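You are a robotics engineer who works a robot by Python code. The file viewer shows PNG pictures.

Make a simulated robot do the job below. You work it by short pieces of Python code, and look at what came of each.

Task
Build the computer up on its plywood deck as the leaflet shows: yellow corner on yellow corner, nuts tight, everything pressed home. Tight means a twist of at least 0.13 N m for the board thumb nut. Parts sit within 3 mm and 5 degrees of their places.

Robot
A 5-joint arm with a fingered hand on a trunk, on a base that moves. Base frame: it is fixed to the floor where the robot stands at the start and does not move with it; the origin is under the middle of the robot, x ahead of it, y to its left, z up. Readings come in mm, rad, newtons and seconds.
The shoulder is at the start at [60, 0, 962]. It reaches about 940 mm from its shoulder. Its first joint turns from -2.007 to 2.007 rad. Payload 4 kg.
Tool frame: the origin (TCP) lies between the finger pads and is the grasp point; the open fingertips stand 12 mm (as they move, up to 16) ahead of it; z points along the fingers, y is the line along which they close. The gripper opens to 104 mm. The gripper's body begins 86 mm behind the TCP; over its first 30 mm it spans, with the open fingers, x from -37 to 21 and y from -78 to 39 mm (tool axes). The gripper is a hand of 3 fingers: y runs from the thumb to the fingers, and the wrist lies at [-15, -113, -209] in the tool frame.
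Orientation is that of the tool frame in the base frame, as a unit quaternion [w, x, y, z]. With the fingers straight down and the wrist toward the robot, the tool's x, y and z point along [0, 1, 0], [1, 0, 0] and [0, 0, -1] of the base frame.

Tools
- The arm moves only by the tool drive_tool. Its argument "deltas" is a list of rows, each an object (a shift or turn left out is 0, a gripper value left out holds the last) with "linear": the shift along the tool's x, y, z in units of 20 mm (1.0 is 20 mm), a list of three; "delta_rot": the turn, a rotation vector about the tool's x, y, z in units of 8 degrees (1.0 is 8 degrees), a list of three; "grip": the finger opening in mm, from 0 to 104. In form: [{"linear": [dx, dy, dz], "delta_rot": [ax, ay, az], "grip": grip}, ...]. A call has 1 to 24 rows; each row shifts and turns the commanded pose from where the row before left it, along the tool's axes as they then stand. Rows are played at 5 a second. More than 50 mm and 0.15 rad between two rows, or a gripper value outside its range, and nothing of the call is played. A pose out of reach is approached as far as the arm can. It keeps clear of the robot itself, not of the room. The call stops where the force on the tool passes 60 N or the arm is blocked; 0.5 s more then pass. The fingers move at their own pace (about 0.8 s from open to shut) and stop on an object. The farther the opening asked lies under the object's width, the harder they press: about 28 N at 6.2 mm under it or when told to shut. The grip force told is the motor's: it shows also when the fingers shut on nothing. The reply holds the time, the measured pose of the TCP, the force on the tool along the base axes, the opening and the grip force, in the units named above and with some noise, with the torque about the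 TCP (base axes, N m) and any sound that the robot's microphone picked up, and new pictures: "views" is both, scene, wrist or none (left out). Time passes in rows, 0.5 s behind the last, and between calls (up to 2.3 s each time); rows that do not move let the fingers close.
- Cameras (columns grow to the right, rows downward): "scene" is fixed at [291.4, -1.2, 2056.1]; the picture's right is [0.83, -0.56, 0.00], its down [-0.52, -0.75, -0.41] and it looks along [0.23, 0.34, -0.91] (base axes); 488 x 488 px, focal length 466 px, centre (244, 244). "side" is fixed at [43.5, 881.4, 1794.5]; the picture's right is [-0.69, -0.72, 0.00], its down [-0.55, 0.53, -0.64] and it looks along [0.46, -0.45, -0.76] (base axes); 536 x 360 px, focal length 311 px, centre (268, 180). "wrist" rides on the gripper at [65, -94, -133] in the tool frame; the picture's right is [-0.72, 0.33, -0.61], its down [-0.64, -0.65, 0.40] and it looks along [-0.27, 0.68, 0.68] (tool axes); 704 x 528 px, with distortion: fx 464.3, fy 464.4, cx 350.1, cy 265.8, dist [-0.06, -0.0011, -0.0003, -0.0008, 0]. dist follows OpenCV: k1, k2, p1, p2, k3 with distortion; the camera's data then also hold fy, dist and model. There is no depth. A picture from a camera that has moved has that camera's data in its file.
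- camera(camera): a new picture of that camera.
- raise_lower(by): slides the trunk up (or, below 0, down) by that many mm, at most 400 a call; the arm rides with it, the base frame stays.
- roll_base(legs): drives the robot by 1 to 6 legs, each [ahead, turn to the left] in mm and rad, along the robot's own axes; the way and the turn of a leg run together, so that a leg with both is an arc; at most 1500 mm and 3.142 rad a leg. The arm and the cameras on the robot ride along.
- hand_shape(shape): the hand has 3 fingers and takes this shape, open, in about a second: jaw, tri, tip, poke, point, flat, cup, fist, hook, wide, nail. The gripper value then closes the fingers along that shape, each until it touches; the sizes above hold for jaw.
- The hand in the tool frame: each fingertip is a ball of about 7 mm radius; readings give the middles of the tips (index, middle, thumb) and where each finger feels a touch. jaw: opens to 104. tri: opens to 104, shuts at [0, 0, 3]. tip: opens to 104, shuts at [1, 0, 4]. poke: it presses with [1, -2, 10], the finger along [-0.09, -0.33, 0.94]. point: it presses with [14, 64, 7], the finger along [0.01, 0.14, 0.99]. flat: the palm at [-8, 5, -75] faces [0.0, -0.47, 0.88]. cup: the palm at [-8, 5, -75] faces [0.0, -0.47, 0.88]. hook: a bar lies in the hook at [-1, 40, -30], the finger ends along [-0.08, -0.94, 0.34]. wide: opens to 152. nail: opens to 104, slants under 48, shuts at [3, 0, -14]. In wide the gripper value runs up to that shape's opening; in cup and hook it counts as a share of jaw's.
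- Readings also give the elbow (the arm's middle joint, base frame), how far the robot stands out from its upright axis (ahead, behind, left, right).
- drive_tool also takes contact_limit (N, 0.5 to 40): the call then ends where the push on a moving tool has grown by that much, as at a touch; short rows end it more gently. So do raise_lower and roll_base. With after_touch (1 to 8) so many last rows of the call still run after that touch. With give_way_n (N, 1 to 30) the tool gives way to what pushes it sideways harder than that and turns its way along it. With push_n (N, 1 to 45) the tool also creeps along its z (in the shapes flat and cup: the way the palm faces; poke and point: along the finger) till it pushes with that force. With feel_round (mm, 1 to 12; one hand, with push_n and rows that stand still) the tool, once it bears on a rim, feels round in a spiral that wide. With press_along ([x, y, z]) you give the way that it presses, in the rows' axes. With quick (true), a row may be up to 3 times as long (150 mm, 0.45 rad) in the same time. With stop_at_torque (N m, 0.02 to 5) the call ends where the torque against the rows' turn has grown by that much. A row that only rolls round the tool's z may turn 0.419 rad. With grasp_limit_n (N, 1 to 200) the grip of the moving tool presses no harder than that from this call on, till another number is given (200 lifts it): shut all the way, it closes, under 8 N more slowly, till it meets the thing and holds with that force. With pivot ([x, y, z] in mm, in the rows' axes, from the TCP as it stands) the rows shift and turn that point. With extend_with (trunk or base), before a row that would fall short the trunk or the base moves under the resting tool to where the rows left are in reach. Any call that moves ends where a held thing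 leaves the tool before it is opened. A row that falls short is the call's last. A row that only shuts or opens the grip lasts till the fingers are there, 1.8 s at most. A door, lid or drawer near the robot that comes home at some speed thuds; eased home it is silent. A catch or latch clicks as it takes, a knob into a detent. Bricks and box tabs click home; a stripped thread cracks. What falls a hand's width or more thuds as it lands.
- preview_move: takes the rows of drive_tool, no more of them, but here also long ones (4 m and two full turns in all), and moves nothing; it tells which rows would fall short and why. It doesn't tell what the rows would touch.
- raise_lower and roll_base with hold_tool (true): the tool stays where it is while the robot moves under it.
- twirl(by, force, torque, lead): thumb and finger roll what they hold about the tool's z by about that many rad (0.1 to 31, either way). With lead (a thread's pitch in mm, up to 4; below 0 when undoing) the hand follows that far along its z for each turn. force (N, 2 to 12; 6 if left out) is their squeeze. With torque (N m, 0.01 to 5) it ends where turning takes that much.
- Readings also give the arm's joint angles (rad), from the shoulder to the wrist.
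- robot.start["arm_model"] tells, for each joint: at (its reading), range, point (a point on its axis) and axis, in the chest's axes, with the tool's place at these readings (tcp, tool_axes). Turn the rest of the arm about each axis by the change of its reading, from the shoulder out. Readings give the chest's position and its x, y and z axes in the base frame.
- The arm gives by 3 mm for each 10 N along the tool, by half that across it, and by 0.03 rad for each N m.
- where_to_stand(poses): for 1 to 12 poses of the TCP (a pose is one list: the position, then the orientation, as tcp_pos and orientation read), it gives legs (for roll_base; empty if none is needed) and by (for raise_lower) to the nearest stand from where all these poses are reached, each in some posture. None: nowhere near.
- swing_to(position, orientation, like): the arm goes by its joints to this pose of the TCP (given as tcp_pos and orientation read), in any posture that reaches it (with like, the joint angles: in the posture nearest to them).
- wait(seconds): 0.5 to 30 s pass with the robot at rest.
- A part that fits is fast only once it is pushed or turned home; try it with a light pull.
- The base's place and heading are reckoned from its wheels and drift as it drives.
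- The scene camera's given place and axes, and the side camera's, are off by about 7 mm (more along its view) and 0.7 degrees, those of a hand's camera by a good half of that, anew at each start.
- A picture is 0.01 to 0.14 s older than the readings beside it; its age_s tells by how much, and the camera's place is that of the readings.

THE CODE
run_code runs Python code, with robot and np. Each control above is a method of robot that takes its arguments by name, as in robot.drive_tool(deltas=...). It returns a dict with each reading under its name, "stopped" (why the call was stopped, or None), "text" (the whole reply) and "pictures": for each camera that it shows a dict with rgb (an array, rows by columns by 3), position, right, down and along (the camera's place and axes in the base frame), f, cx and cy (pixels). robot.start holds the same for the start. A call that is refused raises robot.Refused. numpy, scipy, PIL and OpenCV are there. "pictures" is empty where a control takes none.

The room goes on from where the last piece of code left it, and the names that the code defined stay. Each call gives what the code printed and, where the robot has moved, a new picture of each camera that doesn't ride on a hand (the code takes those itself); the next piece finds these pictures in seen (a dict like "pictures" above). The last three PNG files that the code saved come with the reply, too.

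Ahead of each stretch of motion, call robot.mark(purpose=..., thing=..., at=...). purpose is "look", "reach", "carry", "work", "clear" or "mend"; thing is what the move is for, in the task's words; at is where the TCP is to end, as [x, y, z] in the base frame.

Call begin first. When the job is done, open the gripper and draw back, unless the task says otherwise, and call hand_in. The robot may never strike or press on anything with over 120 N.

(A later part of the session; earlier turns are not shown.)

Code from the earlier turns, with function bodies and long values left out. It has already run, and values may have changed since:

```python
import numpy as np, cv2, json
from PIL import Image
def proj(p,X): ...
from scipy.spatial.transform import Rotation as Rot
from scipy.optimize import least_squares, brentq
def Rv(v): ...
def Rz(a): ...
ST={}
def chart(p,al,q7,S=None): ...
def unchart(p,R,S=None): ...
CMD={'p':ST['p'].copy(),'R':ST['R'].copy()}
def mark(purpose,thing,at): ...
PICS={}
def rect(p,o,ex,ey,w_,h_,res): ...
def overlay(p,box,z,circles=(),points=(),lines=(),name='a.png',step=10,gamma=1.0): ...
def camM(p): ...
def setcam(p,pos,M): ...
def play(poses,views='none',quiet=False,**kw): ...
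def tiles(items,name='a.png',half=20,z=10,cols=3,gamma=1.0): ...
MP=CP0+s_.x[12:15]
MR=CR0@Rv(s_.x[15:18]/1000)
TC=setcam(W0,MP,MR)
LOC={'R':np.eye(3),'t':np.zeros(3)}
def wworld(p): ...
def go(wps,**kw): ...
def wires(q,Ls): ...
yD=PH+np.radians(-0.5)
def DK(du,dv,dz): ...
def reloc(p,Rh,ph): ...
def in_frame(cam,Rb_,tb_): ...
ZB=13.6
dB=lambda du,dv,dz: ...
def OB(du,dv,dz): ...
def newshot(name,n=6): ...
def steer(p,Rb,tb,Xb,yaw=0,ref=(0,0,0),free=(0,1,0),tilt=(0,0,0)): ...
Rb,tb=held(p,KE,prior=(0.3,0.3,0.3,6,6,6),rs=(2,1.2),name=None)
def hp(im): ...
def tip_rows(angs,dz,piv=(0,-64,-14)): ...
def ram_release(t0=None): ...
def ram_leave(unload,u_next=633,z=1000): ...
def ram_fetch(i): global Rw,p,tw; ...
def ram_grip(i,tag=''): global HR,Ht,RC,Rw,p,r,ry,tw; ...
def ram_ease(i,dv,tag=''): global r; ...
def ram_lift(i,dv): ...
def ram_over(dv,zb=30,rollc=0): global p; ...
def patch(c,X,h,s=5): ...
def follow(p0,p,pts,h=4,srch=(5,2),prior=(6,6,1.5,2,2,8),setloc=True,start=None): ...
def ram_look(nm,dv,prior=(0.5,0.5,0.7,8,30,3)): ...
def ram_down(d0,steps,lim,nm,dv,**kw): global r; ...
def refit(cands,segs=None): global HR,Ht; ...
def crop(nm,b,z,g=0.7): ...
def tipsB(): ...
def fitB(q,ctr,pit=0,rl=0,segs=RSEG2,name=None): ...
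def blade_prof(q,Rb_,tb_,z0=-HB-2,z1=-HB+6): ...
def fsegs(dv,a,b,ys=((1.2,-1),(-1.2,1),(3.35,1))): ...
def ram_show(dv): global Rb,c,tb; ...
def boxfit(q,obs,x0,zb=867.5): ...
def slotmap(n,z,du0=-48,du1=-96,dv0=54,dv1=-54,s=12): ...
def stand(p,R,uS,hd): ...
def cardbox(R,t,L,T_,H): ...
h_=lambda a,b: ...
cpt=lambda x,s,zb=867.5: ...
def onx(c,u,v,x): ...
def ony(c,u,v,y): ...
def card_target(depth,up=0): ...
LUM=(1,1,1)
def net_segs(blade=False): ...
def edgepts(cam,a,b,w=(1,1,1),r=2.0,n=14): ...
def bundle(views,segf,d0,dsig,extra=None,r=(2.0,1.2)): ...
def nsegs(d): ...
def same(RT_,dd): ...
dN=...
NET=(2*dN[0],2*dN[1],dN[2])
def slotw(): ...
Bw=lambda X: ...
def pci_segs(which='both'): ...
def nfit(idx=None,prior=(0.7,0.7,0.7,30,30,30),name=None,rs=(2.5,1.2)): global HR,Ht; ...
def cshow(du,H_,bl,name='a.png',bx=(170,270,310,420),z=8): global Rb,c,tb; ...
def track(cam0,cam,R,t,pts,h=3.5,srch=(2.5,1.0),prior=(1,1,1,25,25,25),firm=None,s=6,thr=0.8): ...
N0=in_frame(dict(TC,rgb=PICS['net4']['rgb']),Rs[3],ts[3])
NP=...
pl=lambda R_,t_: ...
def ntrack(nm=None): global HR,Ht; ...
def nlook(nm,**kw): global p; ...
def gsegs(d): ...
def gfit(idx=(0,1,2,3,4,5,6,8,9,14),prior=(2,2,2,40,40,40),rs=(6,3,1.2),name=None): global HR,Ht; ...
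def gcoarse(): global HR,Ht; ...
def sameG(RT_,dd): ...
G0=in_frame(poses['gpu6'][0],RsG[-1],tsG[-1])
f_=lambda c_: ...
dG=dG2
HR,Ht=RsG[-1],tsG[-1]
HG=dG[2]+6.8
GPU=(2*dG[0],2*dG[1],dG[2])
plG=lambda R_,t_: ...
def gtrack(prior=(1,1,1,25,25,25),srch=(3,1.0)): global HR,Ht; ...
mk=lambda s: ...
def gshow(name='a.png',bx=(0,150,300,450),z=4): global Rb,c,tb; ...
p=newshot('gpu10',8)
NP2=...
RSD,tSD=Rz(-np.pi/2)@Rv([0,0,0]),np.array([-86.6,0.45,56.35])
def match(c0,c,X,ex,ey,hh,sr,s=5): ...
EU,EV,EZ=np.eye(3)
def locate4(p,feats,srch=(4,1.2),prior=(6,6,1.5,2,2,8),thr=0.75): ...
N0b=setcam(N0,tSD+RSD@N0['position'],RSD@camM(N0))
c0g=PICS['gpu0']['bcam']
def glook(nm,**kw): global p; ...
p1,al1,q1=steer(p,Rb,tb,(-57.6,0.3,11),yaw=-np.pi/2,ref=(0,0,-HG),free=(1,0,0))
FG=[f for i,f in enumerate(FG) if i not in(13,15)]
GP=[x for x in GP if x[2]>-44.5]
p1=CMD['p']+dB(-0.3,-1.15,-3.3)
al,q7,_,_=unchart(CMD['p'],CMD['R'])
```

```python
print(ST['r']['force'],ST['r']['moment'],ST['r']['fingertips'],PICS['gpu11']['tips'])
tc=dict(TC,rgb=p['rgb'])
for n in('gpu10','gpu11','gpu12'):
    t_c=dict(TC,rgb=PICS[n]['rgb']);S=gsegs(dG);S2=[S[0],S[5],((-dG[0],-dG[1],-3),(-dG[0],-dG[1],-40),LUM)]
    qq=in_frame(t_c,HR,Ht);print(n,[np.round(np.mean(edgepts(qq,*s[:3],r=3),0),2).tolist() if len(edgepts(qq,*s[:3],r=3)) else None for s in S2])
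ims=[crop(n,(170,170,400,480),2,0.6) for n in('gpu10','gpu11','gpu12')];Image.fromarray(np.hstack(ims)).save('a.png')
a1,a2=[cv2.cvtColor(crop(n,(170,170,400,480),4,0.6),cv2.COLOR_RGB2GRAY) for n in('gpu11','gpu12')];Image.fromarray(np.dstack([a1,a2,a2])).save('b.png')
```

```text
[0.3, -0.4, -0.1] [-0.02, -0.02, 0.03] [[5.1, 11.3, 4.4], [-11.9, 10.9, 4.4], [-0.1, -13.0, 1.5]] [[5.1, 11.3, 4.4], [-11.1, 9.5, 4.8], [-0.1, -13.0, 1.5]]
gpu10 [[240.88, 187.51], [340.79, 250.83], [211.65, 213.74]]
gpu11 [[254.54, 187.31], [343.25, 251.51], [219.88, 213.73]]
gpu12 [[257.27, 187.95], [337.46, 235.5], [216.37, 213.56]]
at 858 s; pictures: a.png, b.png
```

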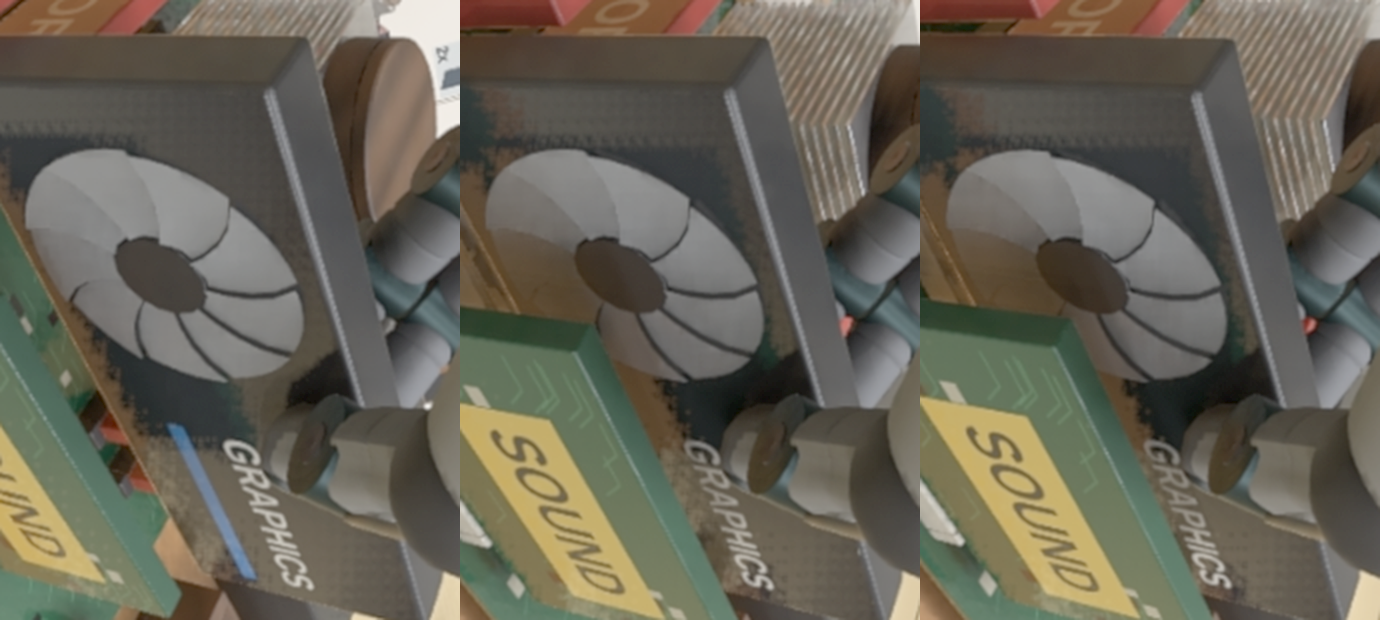

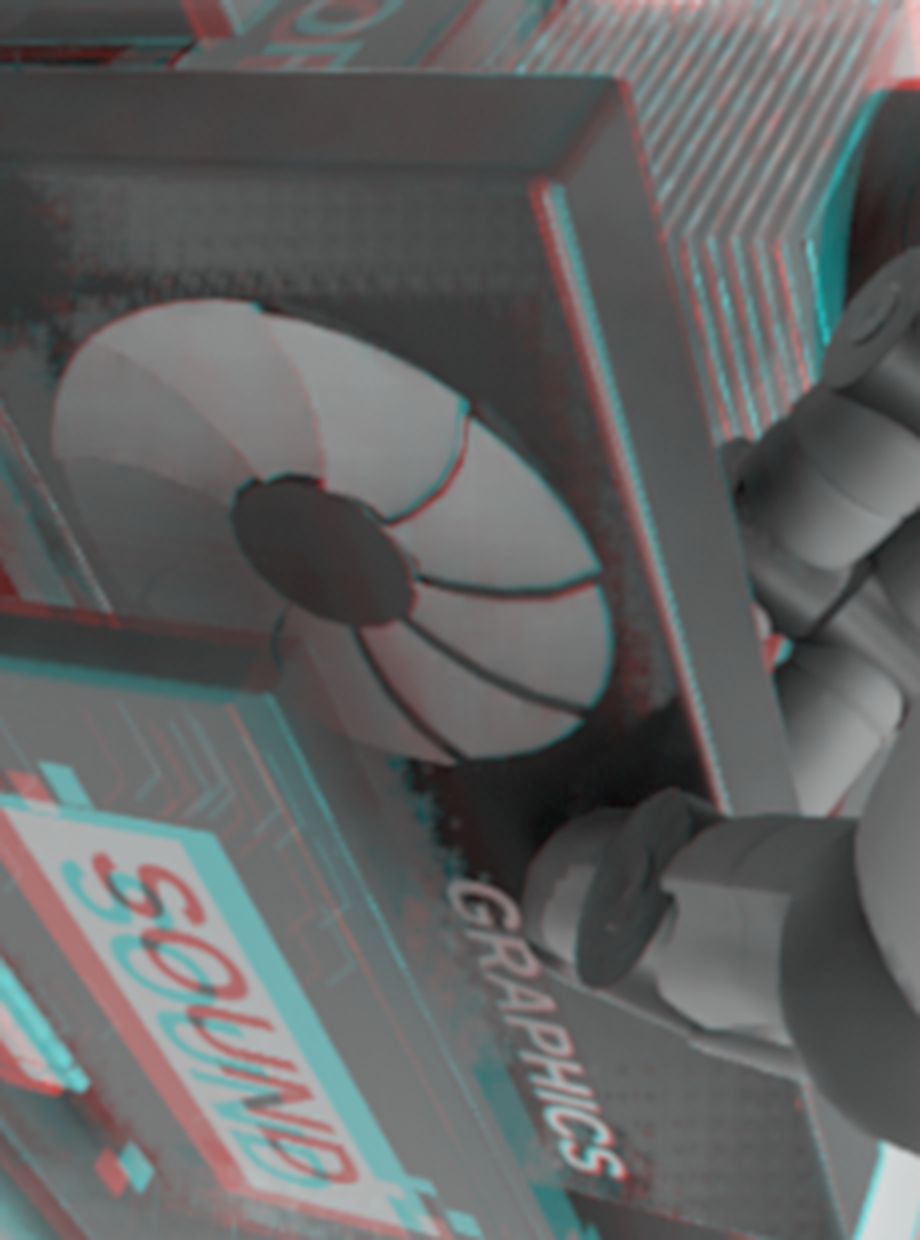

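```python
import inspect
glook('gpu13')
print(ST, CMD)
print(GPU, dG, NET)
from PIL import Image
Image.fromarray(p['rgb']).resize((1408,1056),Image.LANCZOS).save('b.png')
```

```text
locate4: {0: 0.1, 1: 0.2, 2: 0.4, 3: 0.1, 4: 0.2, 5: 0.1, 6: 0.2, 7: 0.1, 8: 0.2, 9: 0.2, 10: 0.1, 11: 0.1, 12: 0.2, 14: 0.7} shift [-0.  -0.  -1.6  0.1 -0.8  0. ] hand [-57.1   3.   67.3]
  track 15 of 16 res [0.22, 0.12, 0.1, 0.08, 0.14, 0.11, 0.16, 0.66, 0.06, 0.18, 0.91, 0.08, 0.61, 0.07, 0.72] sd [0.1 0.3 0.3 3.9 1.3 3.1]
  in hand [-7.3 -1.2 -4.4] [38.3 -1.9  0.7]
  top [-58.3  -0.1  75.3] rot du,dv,z [0.68, -0.33, 0.19] blade left,mid,right [[-58.04, 42.94, 8.83], [-57.9, 0.65, 8.33], [-57.76, -41.65, 7.84]]
{'p': array([524.5, 470. , 964.2]), 'R': array([[-0.1,  1. ,  0.1],
       [ 0.8,  0.1, -0.6],
       [-0.6,  0. , -0.8]]), 'c': array([ 21. , 722.7, 961.3]), 'h': np.float64(1.3248232665763768), 'S': array([ 35.6, 780.9, 961.3]), 'q': array([ 1.9,  0.2,  0. ,  2. ,  0. ,  0.1, -0.9]), 'r': {'stopped': None, 'text': "time_s: 858.3\ntcp_pos: [524.5, 470.0, 964.2]\norientation: [0.249, 0.623, 0.712, -0.206]\nforce: [0.3, -0.4, -0.1]\nmoment: [-0.02, -0.02, 0.03]\nfinger_gap: 9.6\ngrip_force: 21.0\nshape: jaw\nfingertips: [[5.1, 11.3, 4.4], [-11.9, 10.9, 4.4], [-0.1, -13.0, 1.5]]\ntouch: [[5.9, 6.8, 4.2], [-11.2, 6.6, 4.1], [-0.4, -9.2, 2.3]]\njoint angles: [1.861, 0.171, 0.0, 1.953, 0.0, 0.117, -0.895]\nelbow: [119.5, 730.3, 1292.0]\njoints allow a turn about the tool's z of: [0.0, 0.0]\ntrunk travel left (down, up): [-475.0, 515.0]\nrobot x, y, heading: [20.8, 723.5, 1.327]\nstands out: [286.0, 286.0, 326.0, 596.0]\nchest position: [21.0, 722.7, 961.3]\nchest axes: [[0.2435, 0.9699, 0.0], [-0.9699, 0.2435, 0.0001], [0.0, 0.0, 1.0]]", 'time_s': 858.3, 'tcp_pos': [524.5, 470.0, 964.2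], 'orientation': [0.249, 0.623, 0.712, -0.206], 'force': [0.3, -0.4, -0.1], 'moment': [-0.02, -0.02, 0.03], 'finger_gap': 9.6, 'grip_force': 21.0, 'shape': 'jaw', 'fingertips': [[5.1, 11.3, 4.4], [-11.9, 10.9, 4.4], [-0.1, -13.0, 1.5]], 'touch': [[5.9, 6.8, 4.2], [-11.2, 6.6, 4.1], [-0.4, -9.2, 2.3]], 'joint angles': [1.861, 0.171, 0.0, 1.953, 0.0, 0.117, -0.895], 'elbow': [119.5, 730.3, 1292.0], "joints allow a turn about the tool's z of": [0.0, 0.0], 'trunk travel left (down, up)': [-475.0, 515.0], 'robot x, y, heading': [20.8, 723.5, 1.327], 'stands out': [286.0, 286.0, 326.0, 596.0], 'chest position': [21.0, 722.7, 961.3], 'chest axes': [[0.2435, 0.9699, 0.0], [-0.9699, 0.2435, 0.0001], [0.0, 0.0, 1.0]], 'pictures': {}}} {'p': array([522.4, 468. , 967.1]), 'R': array([[-0.1,  1. ,  0.1],
       [ 0.8,  0.1, -0.6],
       [-0.6,  0. , -0.8]])}
(np.float64(147.75937078122413), np.float64(13.751697328868046), np.float64(60.14826056172287)) [ 73.9   6.9  60.1   9.2  70.2 -43.  -47.1   6.8  42.3  -0.7] (np.float64(91.4606112849319), np.float64(5.635812200812445), np.float64(48.93087982046712))
at 858 s; pictures: a.png, b.png
```

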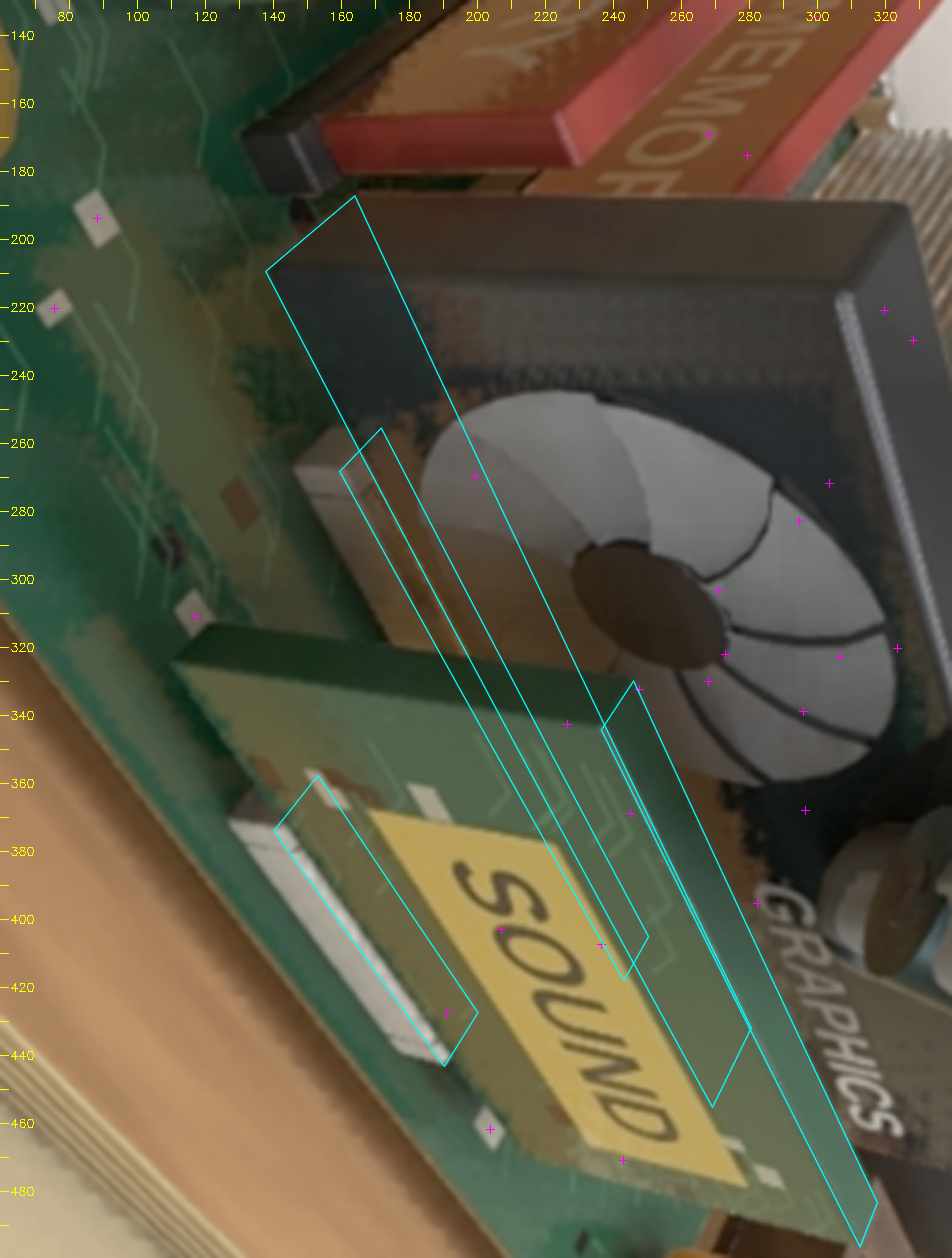

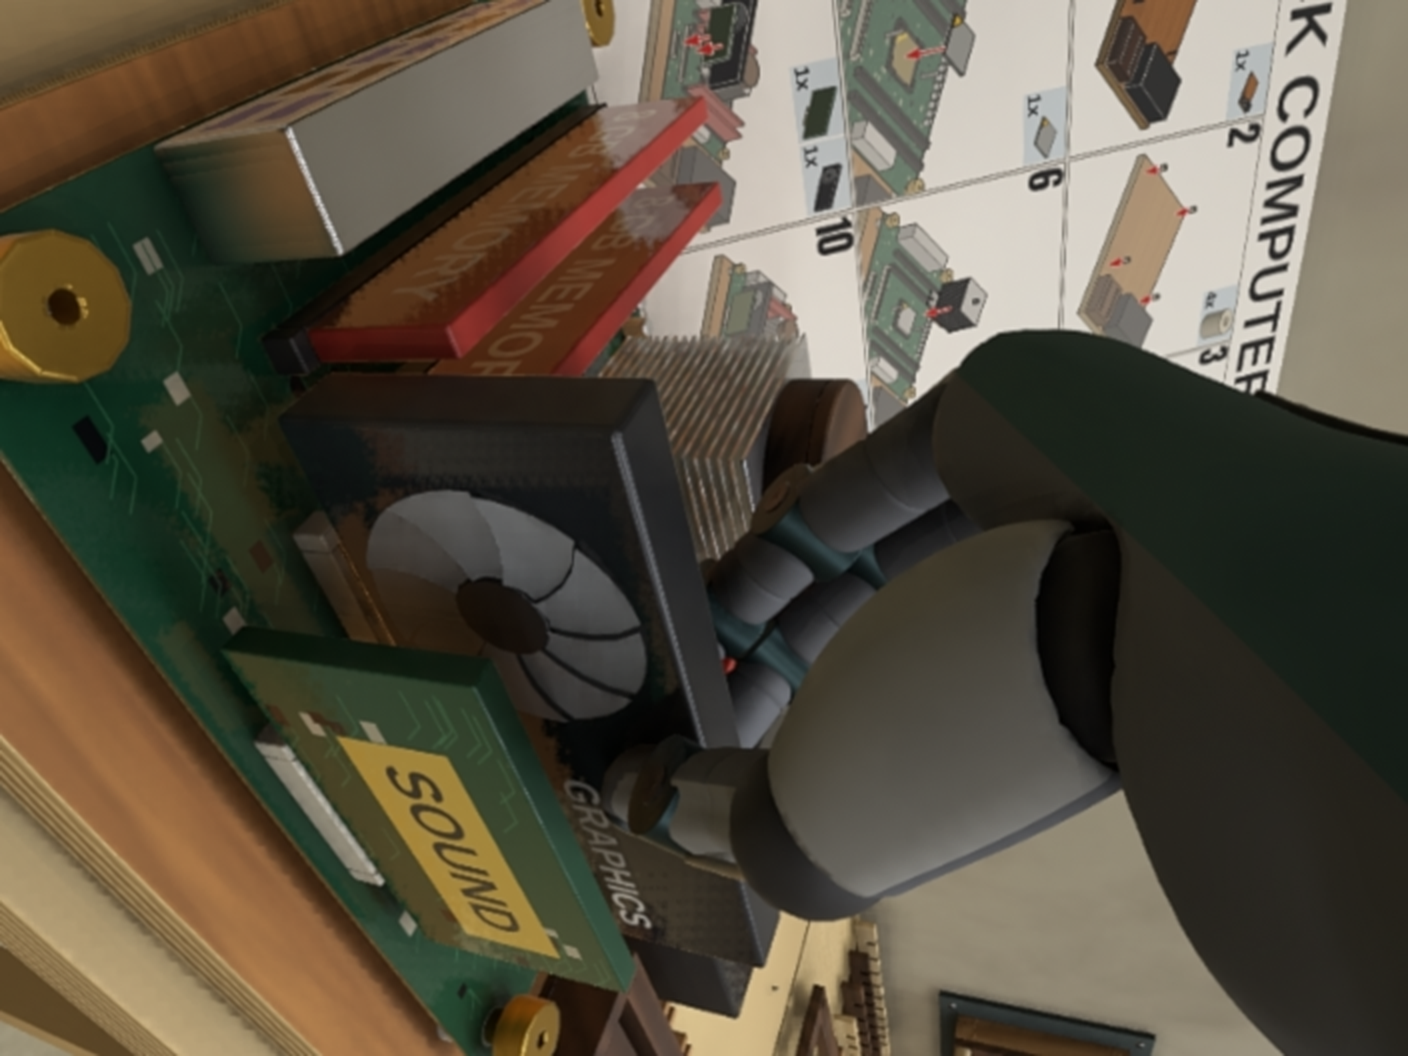

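```python
p=newshot('gpu14',20);locate4(p,FG);gtrack()
c=p['bcam'];Rb,tb=p['bR']@HR,p['bp']+p['bR']@Ht
B=lambda a,b,c_:tb+Rb@[a,b,c_]
ls=wires(c,[[[B(-42.3,-0.8,-60.15),B(-42.3,-0.8,-HG),B(42.3,-0.8,-HG)]]]) if False else []
overlay(p,(135,240,205,330),12,step=10,gamma=0.6,name='a.png',points=[proj(c,X) for X in [B(-42.3,-0.8,-HG),B(-42.3,0.8,-HG),B(-20,-0.8,-HG),B(-10,-0.8,-HG),B(-30.2,-0.8,-HG),np.array([-58.9,43,7]),np.array([-56.6,43,7]),np.array([-58.9,30.2,7]),np.array([-61.55,46.9,7]),np.array([-61.55,46.9,0]),np.array([-61.55,20,7])]])
overlay(p,(135,240,205,330),12,step=10,gamma=0.6,name='b.png')
```

```text
locate4: {0: 0.1, 1: 0.2, 2: 0.4, 3: 0.1, 4: 0.2, 5: 0.1, 6: 0.1, 7: 0.1, 8: 0.2, 9: 0.2, 10: 0.1, 11: 0.1, 12: 0.3, 14: 0.7} shift [-0.  -0.  -1.6  0.3 -0.9 -0.1] hand [-57.1   3.   67.3]
  track 15 of 16 res [0.19, 0.15, 0.09, 0.06, 0.14, 0.1, 0.17, 0.67, 0.07, 0.19, 0.95, 0.1, 0.49, 0.08, 0.8] sd [0.1 0.3 0.3 4.2 1.3 3.3]
  in hand [-7.3 -1.2 -4.5] [38.4 -1.9  0.7]
at 858 s; pictures: a.png, b.png
```

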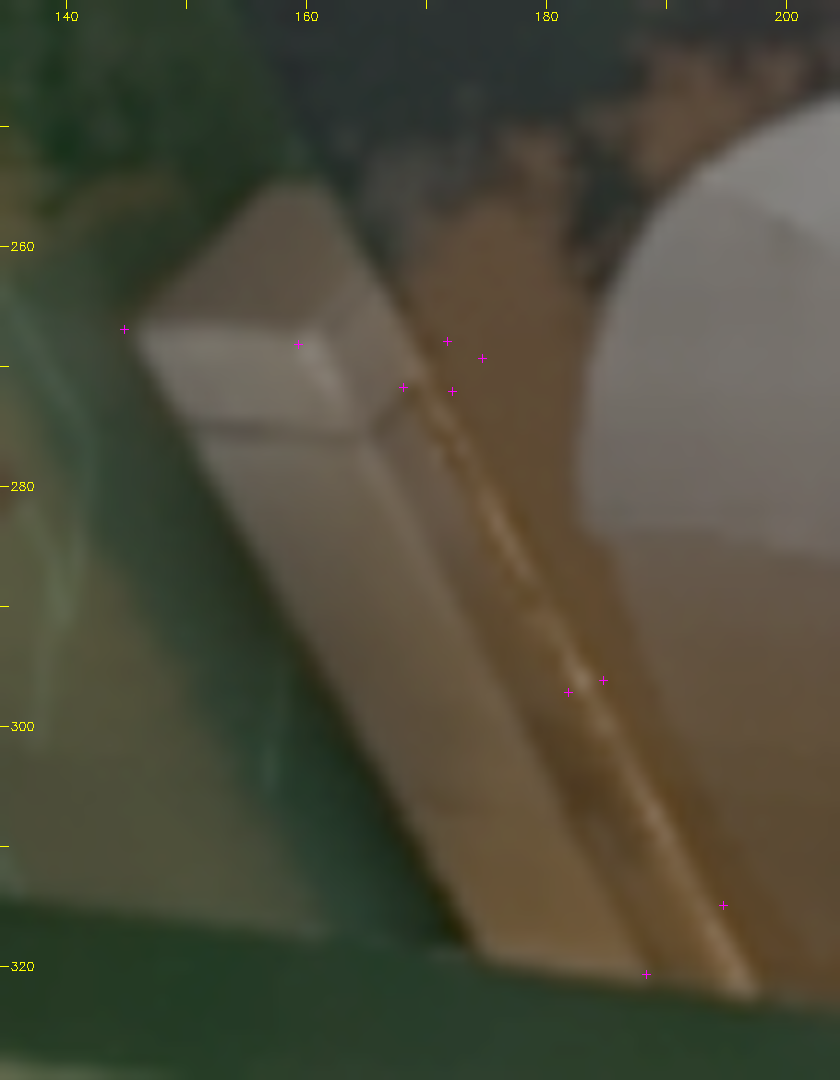

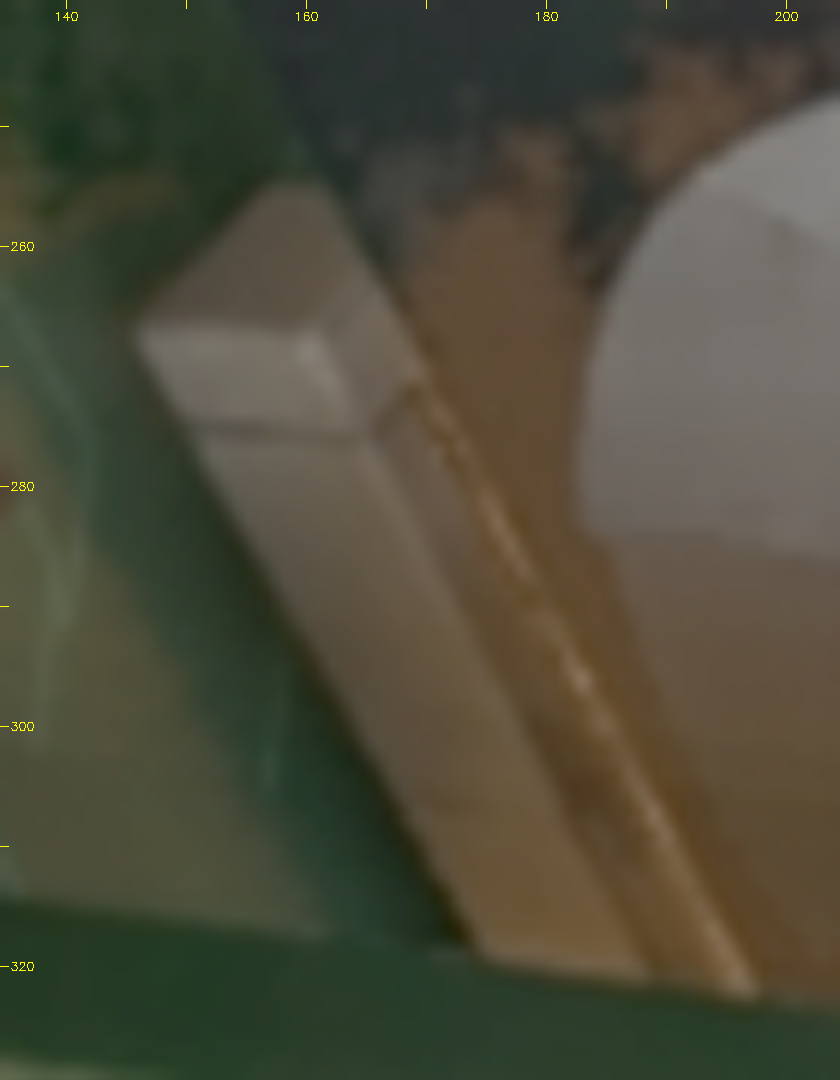

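```python
def steps(ds,grip=None):
    q=CMD['p'].copy();out=[]
    for d in ds:
        q=q+d;out.append((q.copy(),CMD['R'].copy(),grip))
    return out
mark('work','graphics card',OB(-57,2,59))
r=play(steps([dB(0.1,-0.5,0),dB(0.1,-0.5,-0.2),dB(0,-0.1,-0.7),dB(0,0,-0.7),dB(0,0,0),dB(0,0,0)]),contact_limit=5)
glook('gpu15')
```

```text
time_s=859.7 | stopped=None | force=[-0.5, -0.8, 2.9] | moment=[0.01, 0.02, -0.03] | finger_gap=9.6 | grip_force=21.2 | tcpT [602.4 366.  962.5]
   > mean force: [0.06, -0.15, 1.58]
   > touch: [[6.2, 7.6, 3.7], [-11.5, 6.4, 4.0], [-0.1, -9.1, 2.2]]
   off cmd [ 2.   3.7 -3. ] [0.004, 0.003, 0.004]
  locate4: {0: 0.2, 1: 0.3, 2: 0.5, 3: 0.1, 4: 0.2, 5: 0.1, 6: 0.1, 7: 0.1, 8: 0.1, 9: 0.2, 10: 0.0, 11: 0.1, 12: 0.2, 14: 0.8} shift [ 0.2 -0.6 -0.2 -1.  -0.1 -0.1] hand [-56.6   2.4  66. ]
  track 15 of 16 res [0.13, 0.2, 0.08, 0.11, 0.11, 0.08, 0.07, 1.04, 0.19, 0.21, 1.04, 0.04, 0.24, 0.42, 0.72] sd [0.1 0.3 0.4 4.4 1.3 3.9]
  in hand [-7.4 -1.6 -5. ] [39.  -1.8  0.8]
  top [-58.2  -0.4  74.4] rot du,dv,z [1.33, -0.17, 0.28] blade left,mid,right [[-58.17, 43.42, 8.49], [-57.96, 1.13, 7.51], [-57.75, -41.16, 6.53]]
at 860 s; pictures: scene, side, a.png
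```

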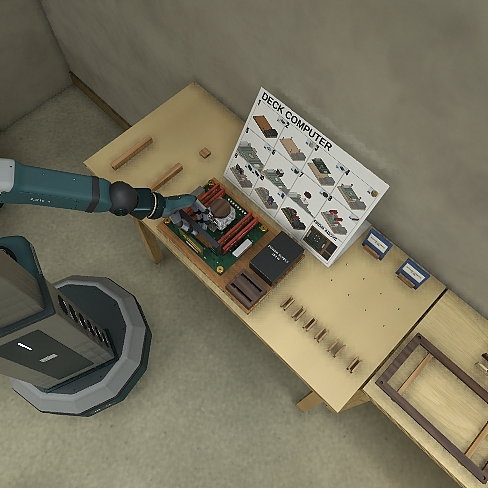

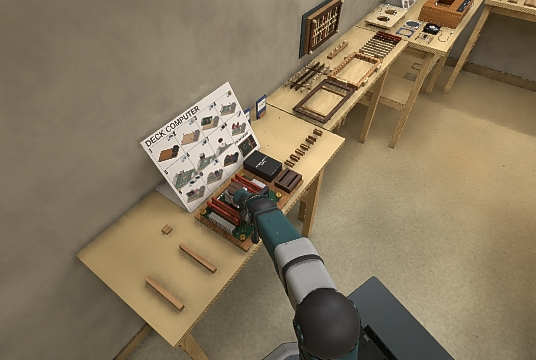

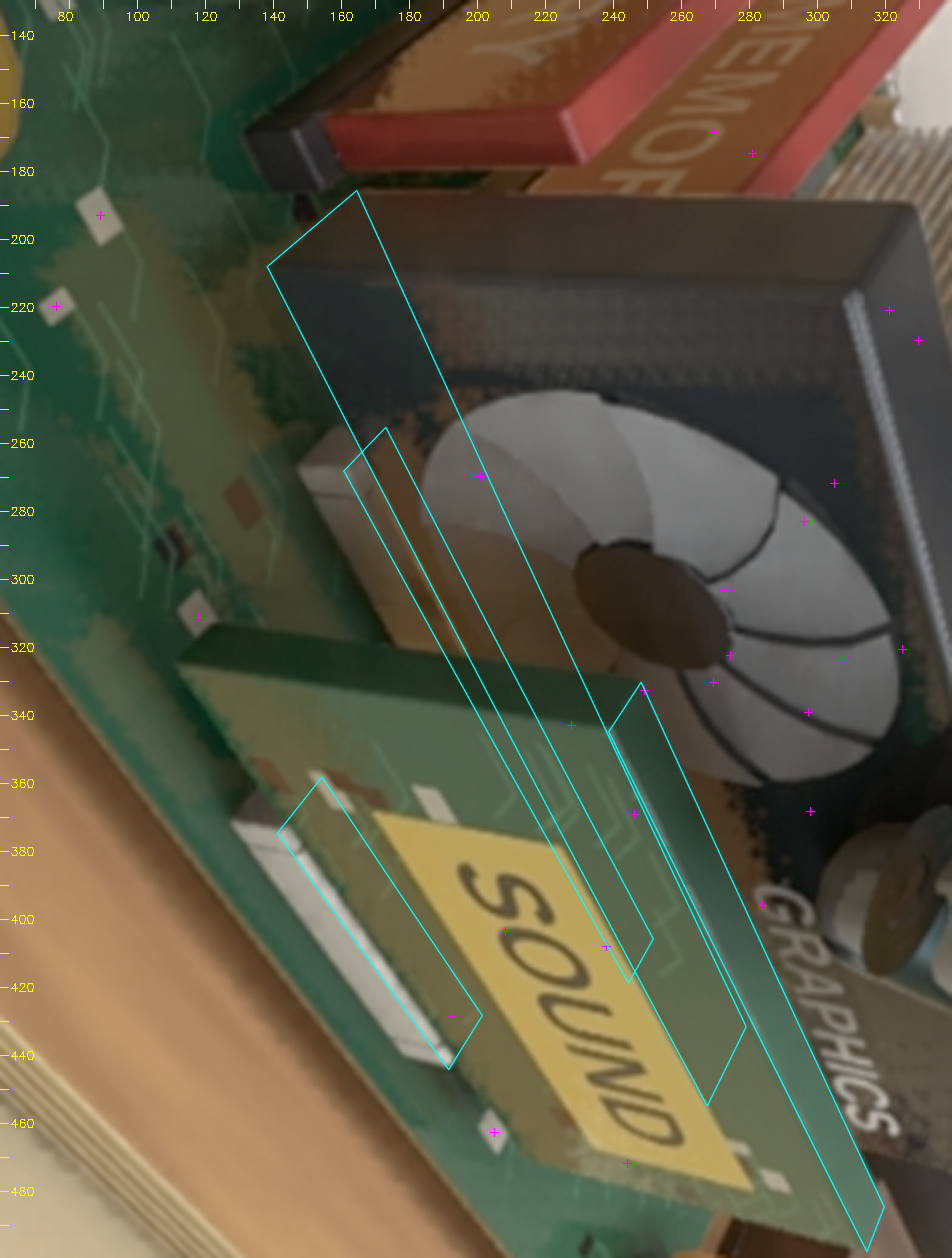

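```python
w=steer(p,Rb,tb,(-57.7,-0.1,8.9),yaw=-np.pi/2,ref=(0,0,-HG),free=(1,0,0))
print(w, w[0]-CMD['p'], unchart(CMD['p'],CMD['R'])[:2])
W=LOC['R']@Rz(yD)
print(W.T@(w[0]-CMD['p']), np.degrees(W.T@Rot.from_matrix(chart(*w)[0]@CMD['R'].T).as_rotvec()))
```

```text
  tilt deg 2.36 off 0.0018 move [-2.   0.1  1.4]
(array([520.8, 466.9, 966.8]), np.float64(2.1929742635971796), np.float64(-0.8941621520364256)) [-2.  -0.1  1.4] (np.float64(2.237320661330386), np.float64(-0.8995412455302063))
[-2.   0.1  1.4] [-1.4 -2.1 -0.4]
at 860 s; pictures: none, as the robot has not moved
```

```python
r=play(steps([dB(0,-0.2,1.5),dB(0.2,-1.0,0.2),dB(0,0,0),dB(0,0,0)]))
glook('gpu16')
```

```text
time_s=860.6 | stopped=None | force=[-0.6, 1.0, -2.4] | moment=[0.06, 0.02, 0.02] | finger_gap=9.6 | grip_force=20.7 | tcpT [603.  363.8 962.4]
   > mean force: [-0.33, 0.49, -1.54]
   > touch: [[5.8, 6.1, 4.0], [-11.0, 6.2, 3.8], [-0.2, -8.5, 2.2]]
   off cmd [ 2.7  2.7 -4.8] [0.002, 0.003, 0.0]
  locate4: {0: 0.1, 1: 0.3, 2: 0.6, 3: 0.1, 4: 0.2, 5: 0.1, 6: 0.1, 7: 0.2, 8: 0.2, 9: 0.2, 10: 0.2, 11: 0.1, 12: 0.3, 14: 0.8} shift [-0.9  0.6 -0.2  0.7 -0.   0.7] hand [-56.6   1.5  66.4]
  track 15 of 16 res [0.14, 0.15, 0.13, 0.07, 0.05, 0.11, 0.13, 0.62, 0.17, 0.1, 1.1, 0.16, 0.22, 0.13, 0.36] sd [0.1 0.4 0.4 6.  1.2 4.3]
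  in hand [-7.1 -1.7 -4.9] [39.8 -1.7  0.7]
  top [-58.4  -1.2  74.6] rot du,dv,z [2.16, -0.24, 0.36] blade left,mid,right [[-58.39, 43.62, 9.33], [-58.12, 1.35, 7.74], [-57.85, -40.92, 6.14]]
at 861 s; pictures: scene, side, a.png
```

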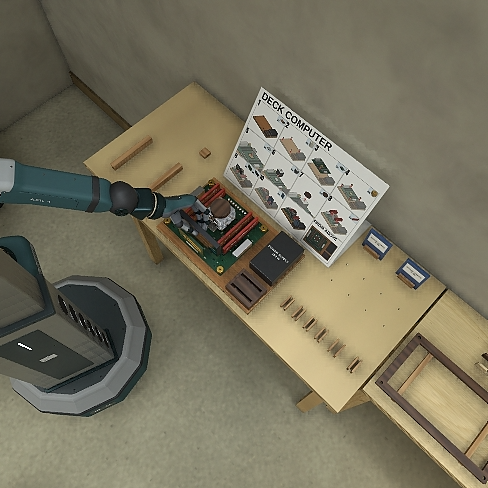

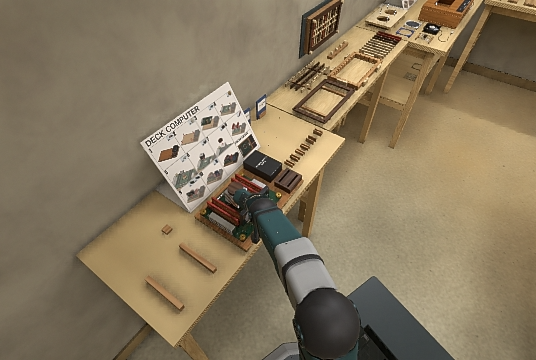

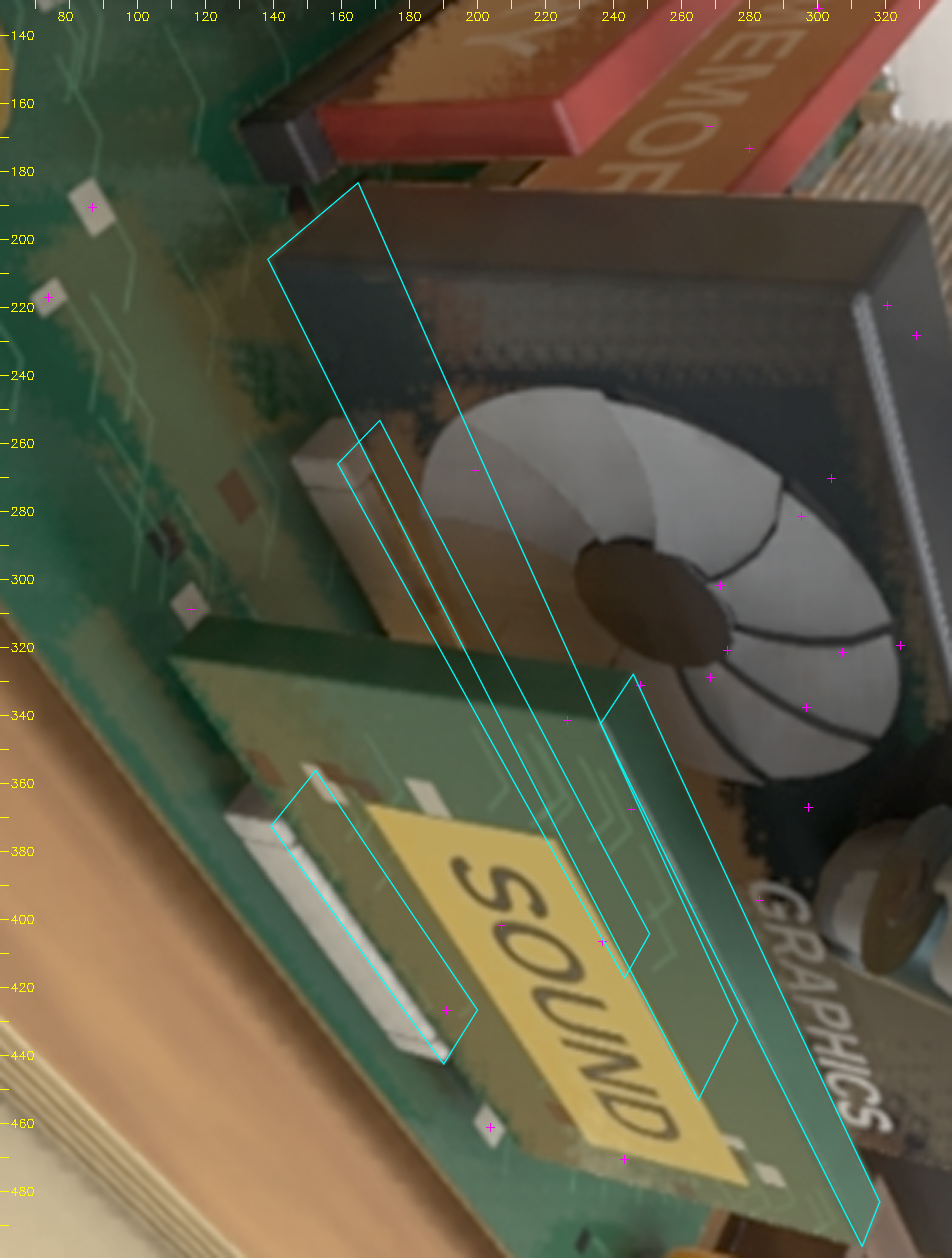

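```python
HR16,Ht16=HR.copy(),Ht.copy()
POSE={}
its=[]
h,t_=HR.copy(),Ht.copy()
for k in ['gpu16','gpu15','gpu14','gpu11','gpu10','gpu9']:
    q=PICS[k]
    h,t_=track(G0,dict(TC,rgb=q['rgb']),h,t_,GP,prior=(1,1,1,25,25,25),srch=(3,1.0))
    R_,T_=q['bR']@h,q['bp']+q['bR']@t_;POSE[k]=(R_,T_)
    B=lambda a,b,c_:T_+R_@[a,b,c_]
    c_=q['bcam']
    L=[np.array([proj(c_,X) for X in [B(-42.3,-0.8,-60.15),B(-42.3,-0.8,-HG),B(-10,-0.8,-HG)]]),np.array([proj(c_,X) for X in [B(-73.9,-6.9,-60.15),B(-10,-6.9,-60.15)]]),
       np.array([proj(c_,np.array(X)) for X in [(-58.9,10,7),(-58.9,43,7),(-56.6,43,7),(-56.6,10,7)]])]
    its.append((q,proj(c_,B(-38,-0.8,-HG)),L,[]))
    print(k,np.round(B(-42.3,0,-HG),2),np.round(B(42.3,0,-HG),2))
tiles(its,'a.png',half=25,z=9,gamma=0.6)
tiles([(a,b,[],[]) for a,b,_,_ in its],'b.png',half=25,z=9,gamma=0.6)
```

```text
track 15 of 16 res [0.12, 0.13, 0.12, 0.07, 0.02, 0.09, 0.09, 0.71, 0.05, 0.16, 0.93, 0.12, 0.3, 0.04, 0.4] sd [0.1 0.3 0.3 4.7 1.1 3.4]
gpu16 [-58.2  43.4   9.2] [-57.8 -41.2   6. ]
  track 15 of 16 res [0.11, 0.21, 0.08, 0.08, 0.11, 0.09, 0.14, 0.95, 0.26, 0.11, 0.87, 0.09, 0.44, 0.08, 0.56] sd [0.1 0.2 0.3 3.8 1.2 3.3]
gpu15 [-58.1  43.1   8.2] [-57.8 -41.4   6.4]
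  track 15 of 16 res [0.21, 0.17, 0.11, 0.09, 0.11, 0.08, 0.21, 0.55, 0.27, 0.06, 1.16, 0.06, 0.42, 0.06, 0.7] sd [0.1 0.2 0.3 3.7 1.1 2.9]
gpu14 [-58.4  43.4   9.2] [-57.9 -41.2   8.1]
  track 15 of 16 res [0.17, 0.23, 0.13, 0.06, 0.03, 0.03, 0.26, 0.26, 0.19, 0.18, 0.83, 0.05, 0.33, 0.04, 0.32] sd [0.1 0.3 0.3 3.9 1.2 3.3]
gpu11 [-57.5  43.9  11.9] [-57.2 -40.7  11.8]
  track 16 of 16 res [0.1, 0.05, 0.1, 0.04, 0.08, 0.03, 0.1, 0.28, 0.02, 0.15, 0.2, 0.08, 0.36, 0.23, 0.25, 0.22] sd [0.1 0.3 0.4 3.5 1.3 2.7]
gpu10 [-58.5  41.9  35.8] [-58.4 -42.7  35.7]
  track 16 of 16 res [0.1, 0.13, 0.06, 0.07, 0.12, 0.06, 0.12, 0.16, 0.09, 0.1, 0.13, 0.32, 0.12, 0.26, 0.24, 0.18] sd [0.1 0.2 0.3 2.7 1.1 2.4]
gpu9 [-65.6  57.  101.6] [-61.2 -27.4 101.7]
at 861 s; pictures: a.png, b.png
```

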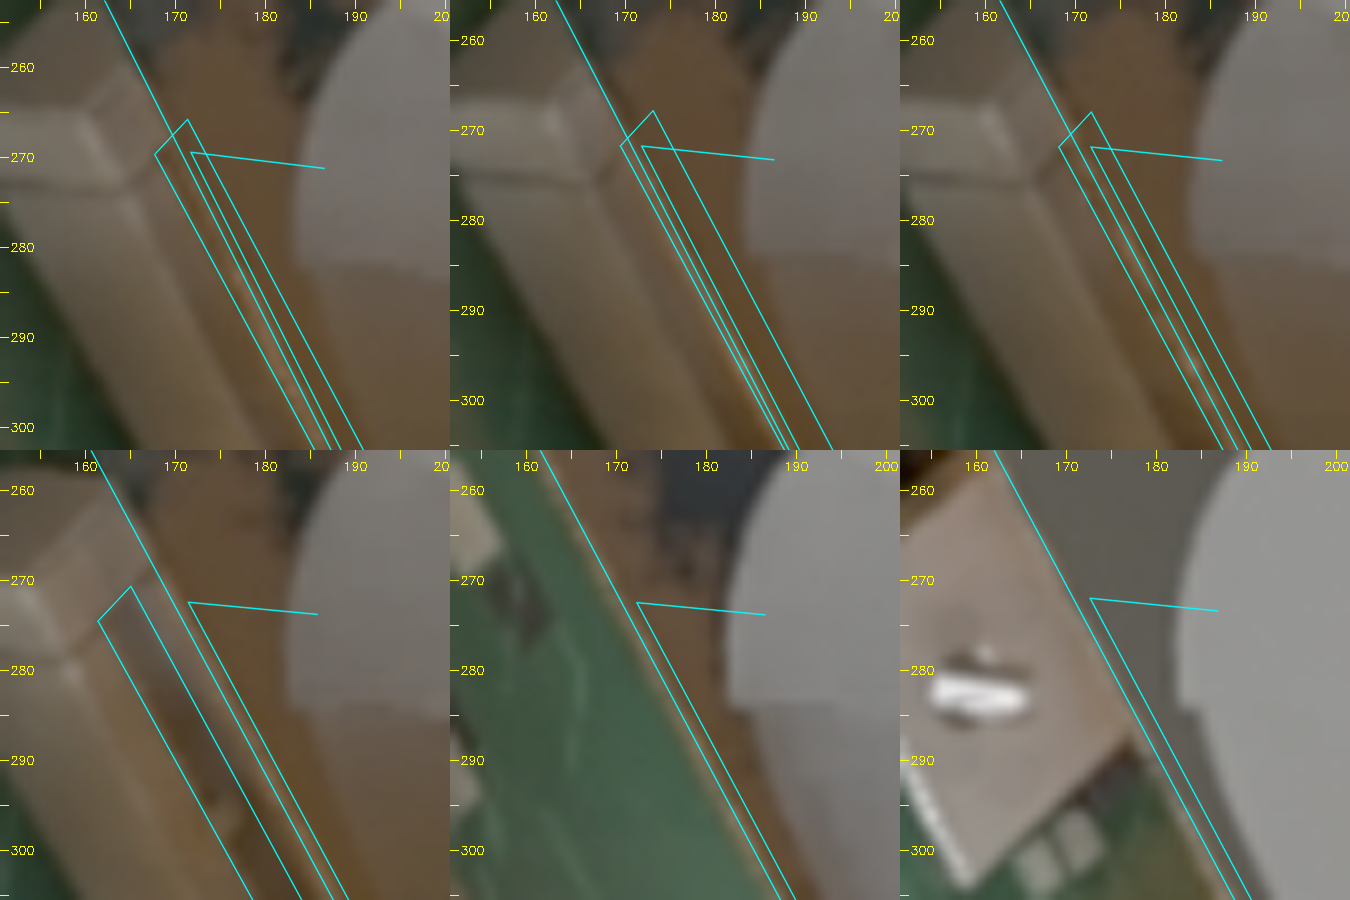

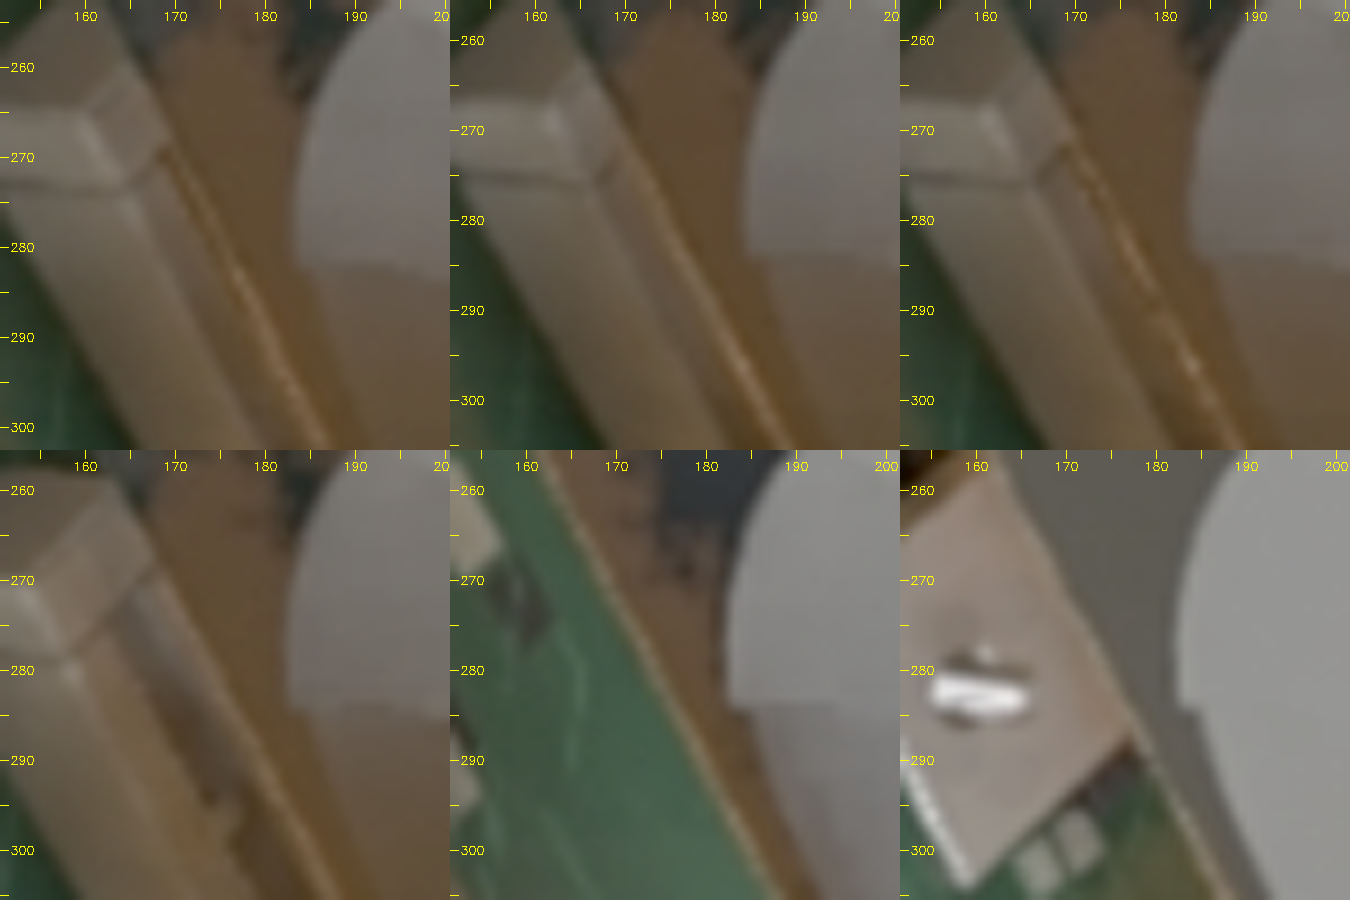

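```python
ims=[PICS['gpu%d'%i]['rgb'] for i in range(0,9)]
Image.fromarray(np.vstack([np.hstack(ims[i:i+3]) for i in (0,3,6)])).save('a.png')
import linecache
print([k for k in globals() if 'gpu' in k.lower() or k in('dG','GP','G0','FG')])
```

```text
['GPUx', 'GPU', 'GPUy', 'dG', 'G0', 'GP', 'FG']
at 861 s; pictures: none, as the robot has not moved
```

View a.png

```text
The path a.png is not an absolute path, it should start with `/`. Maybe you meant /a.png?
```

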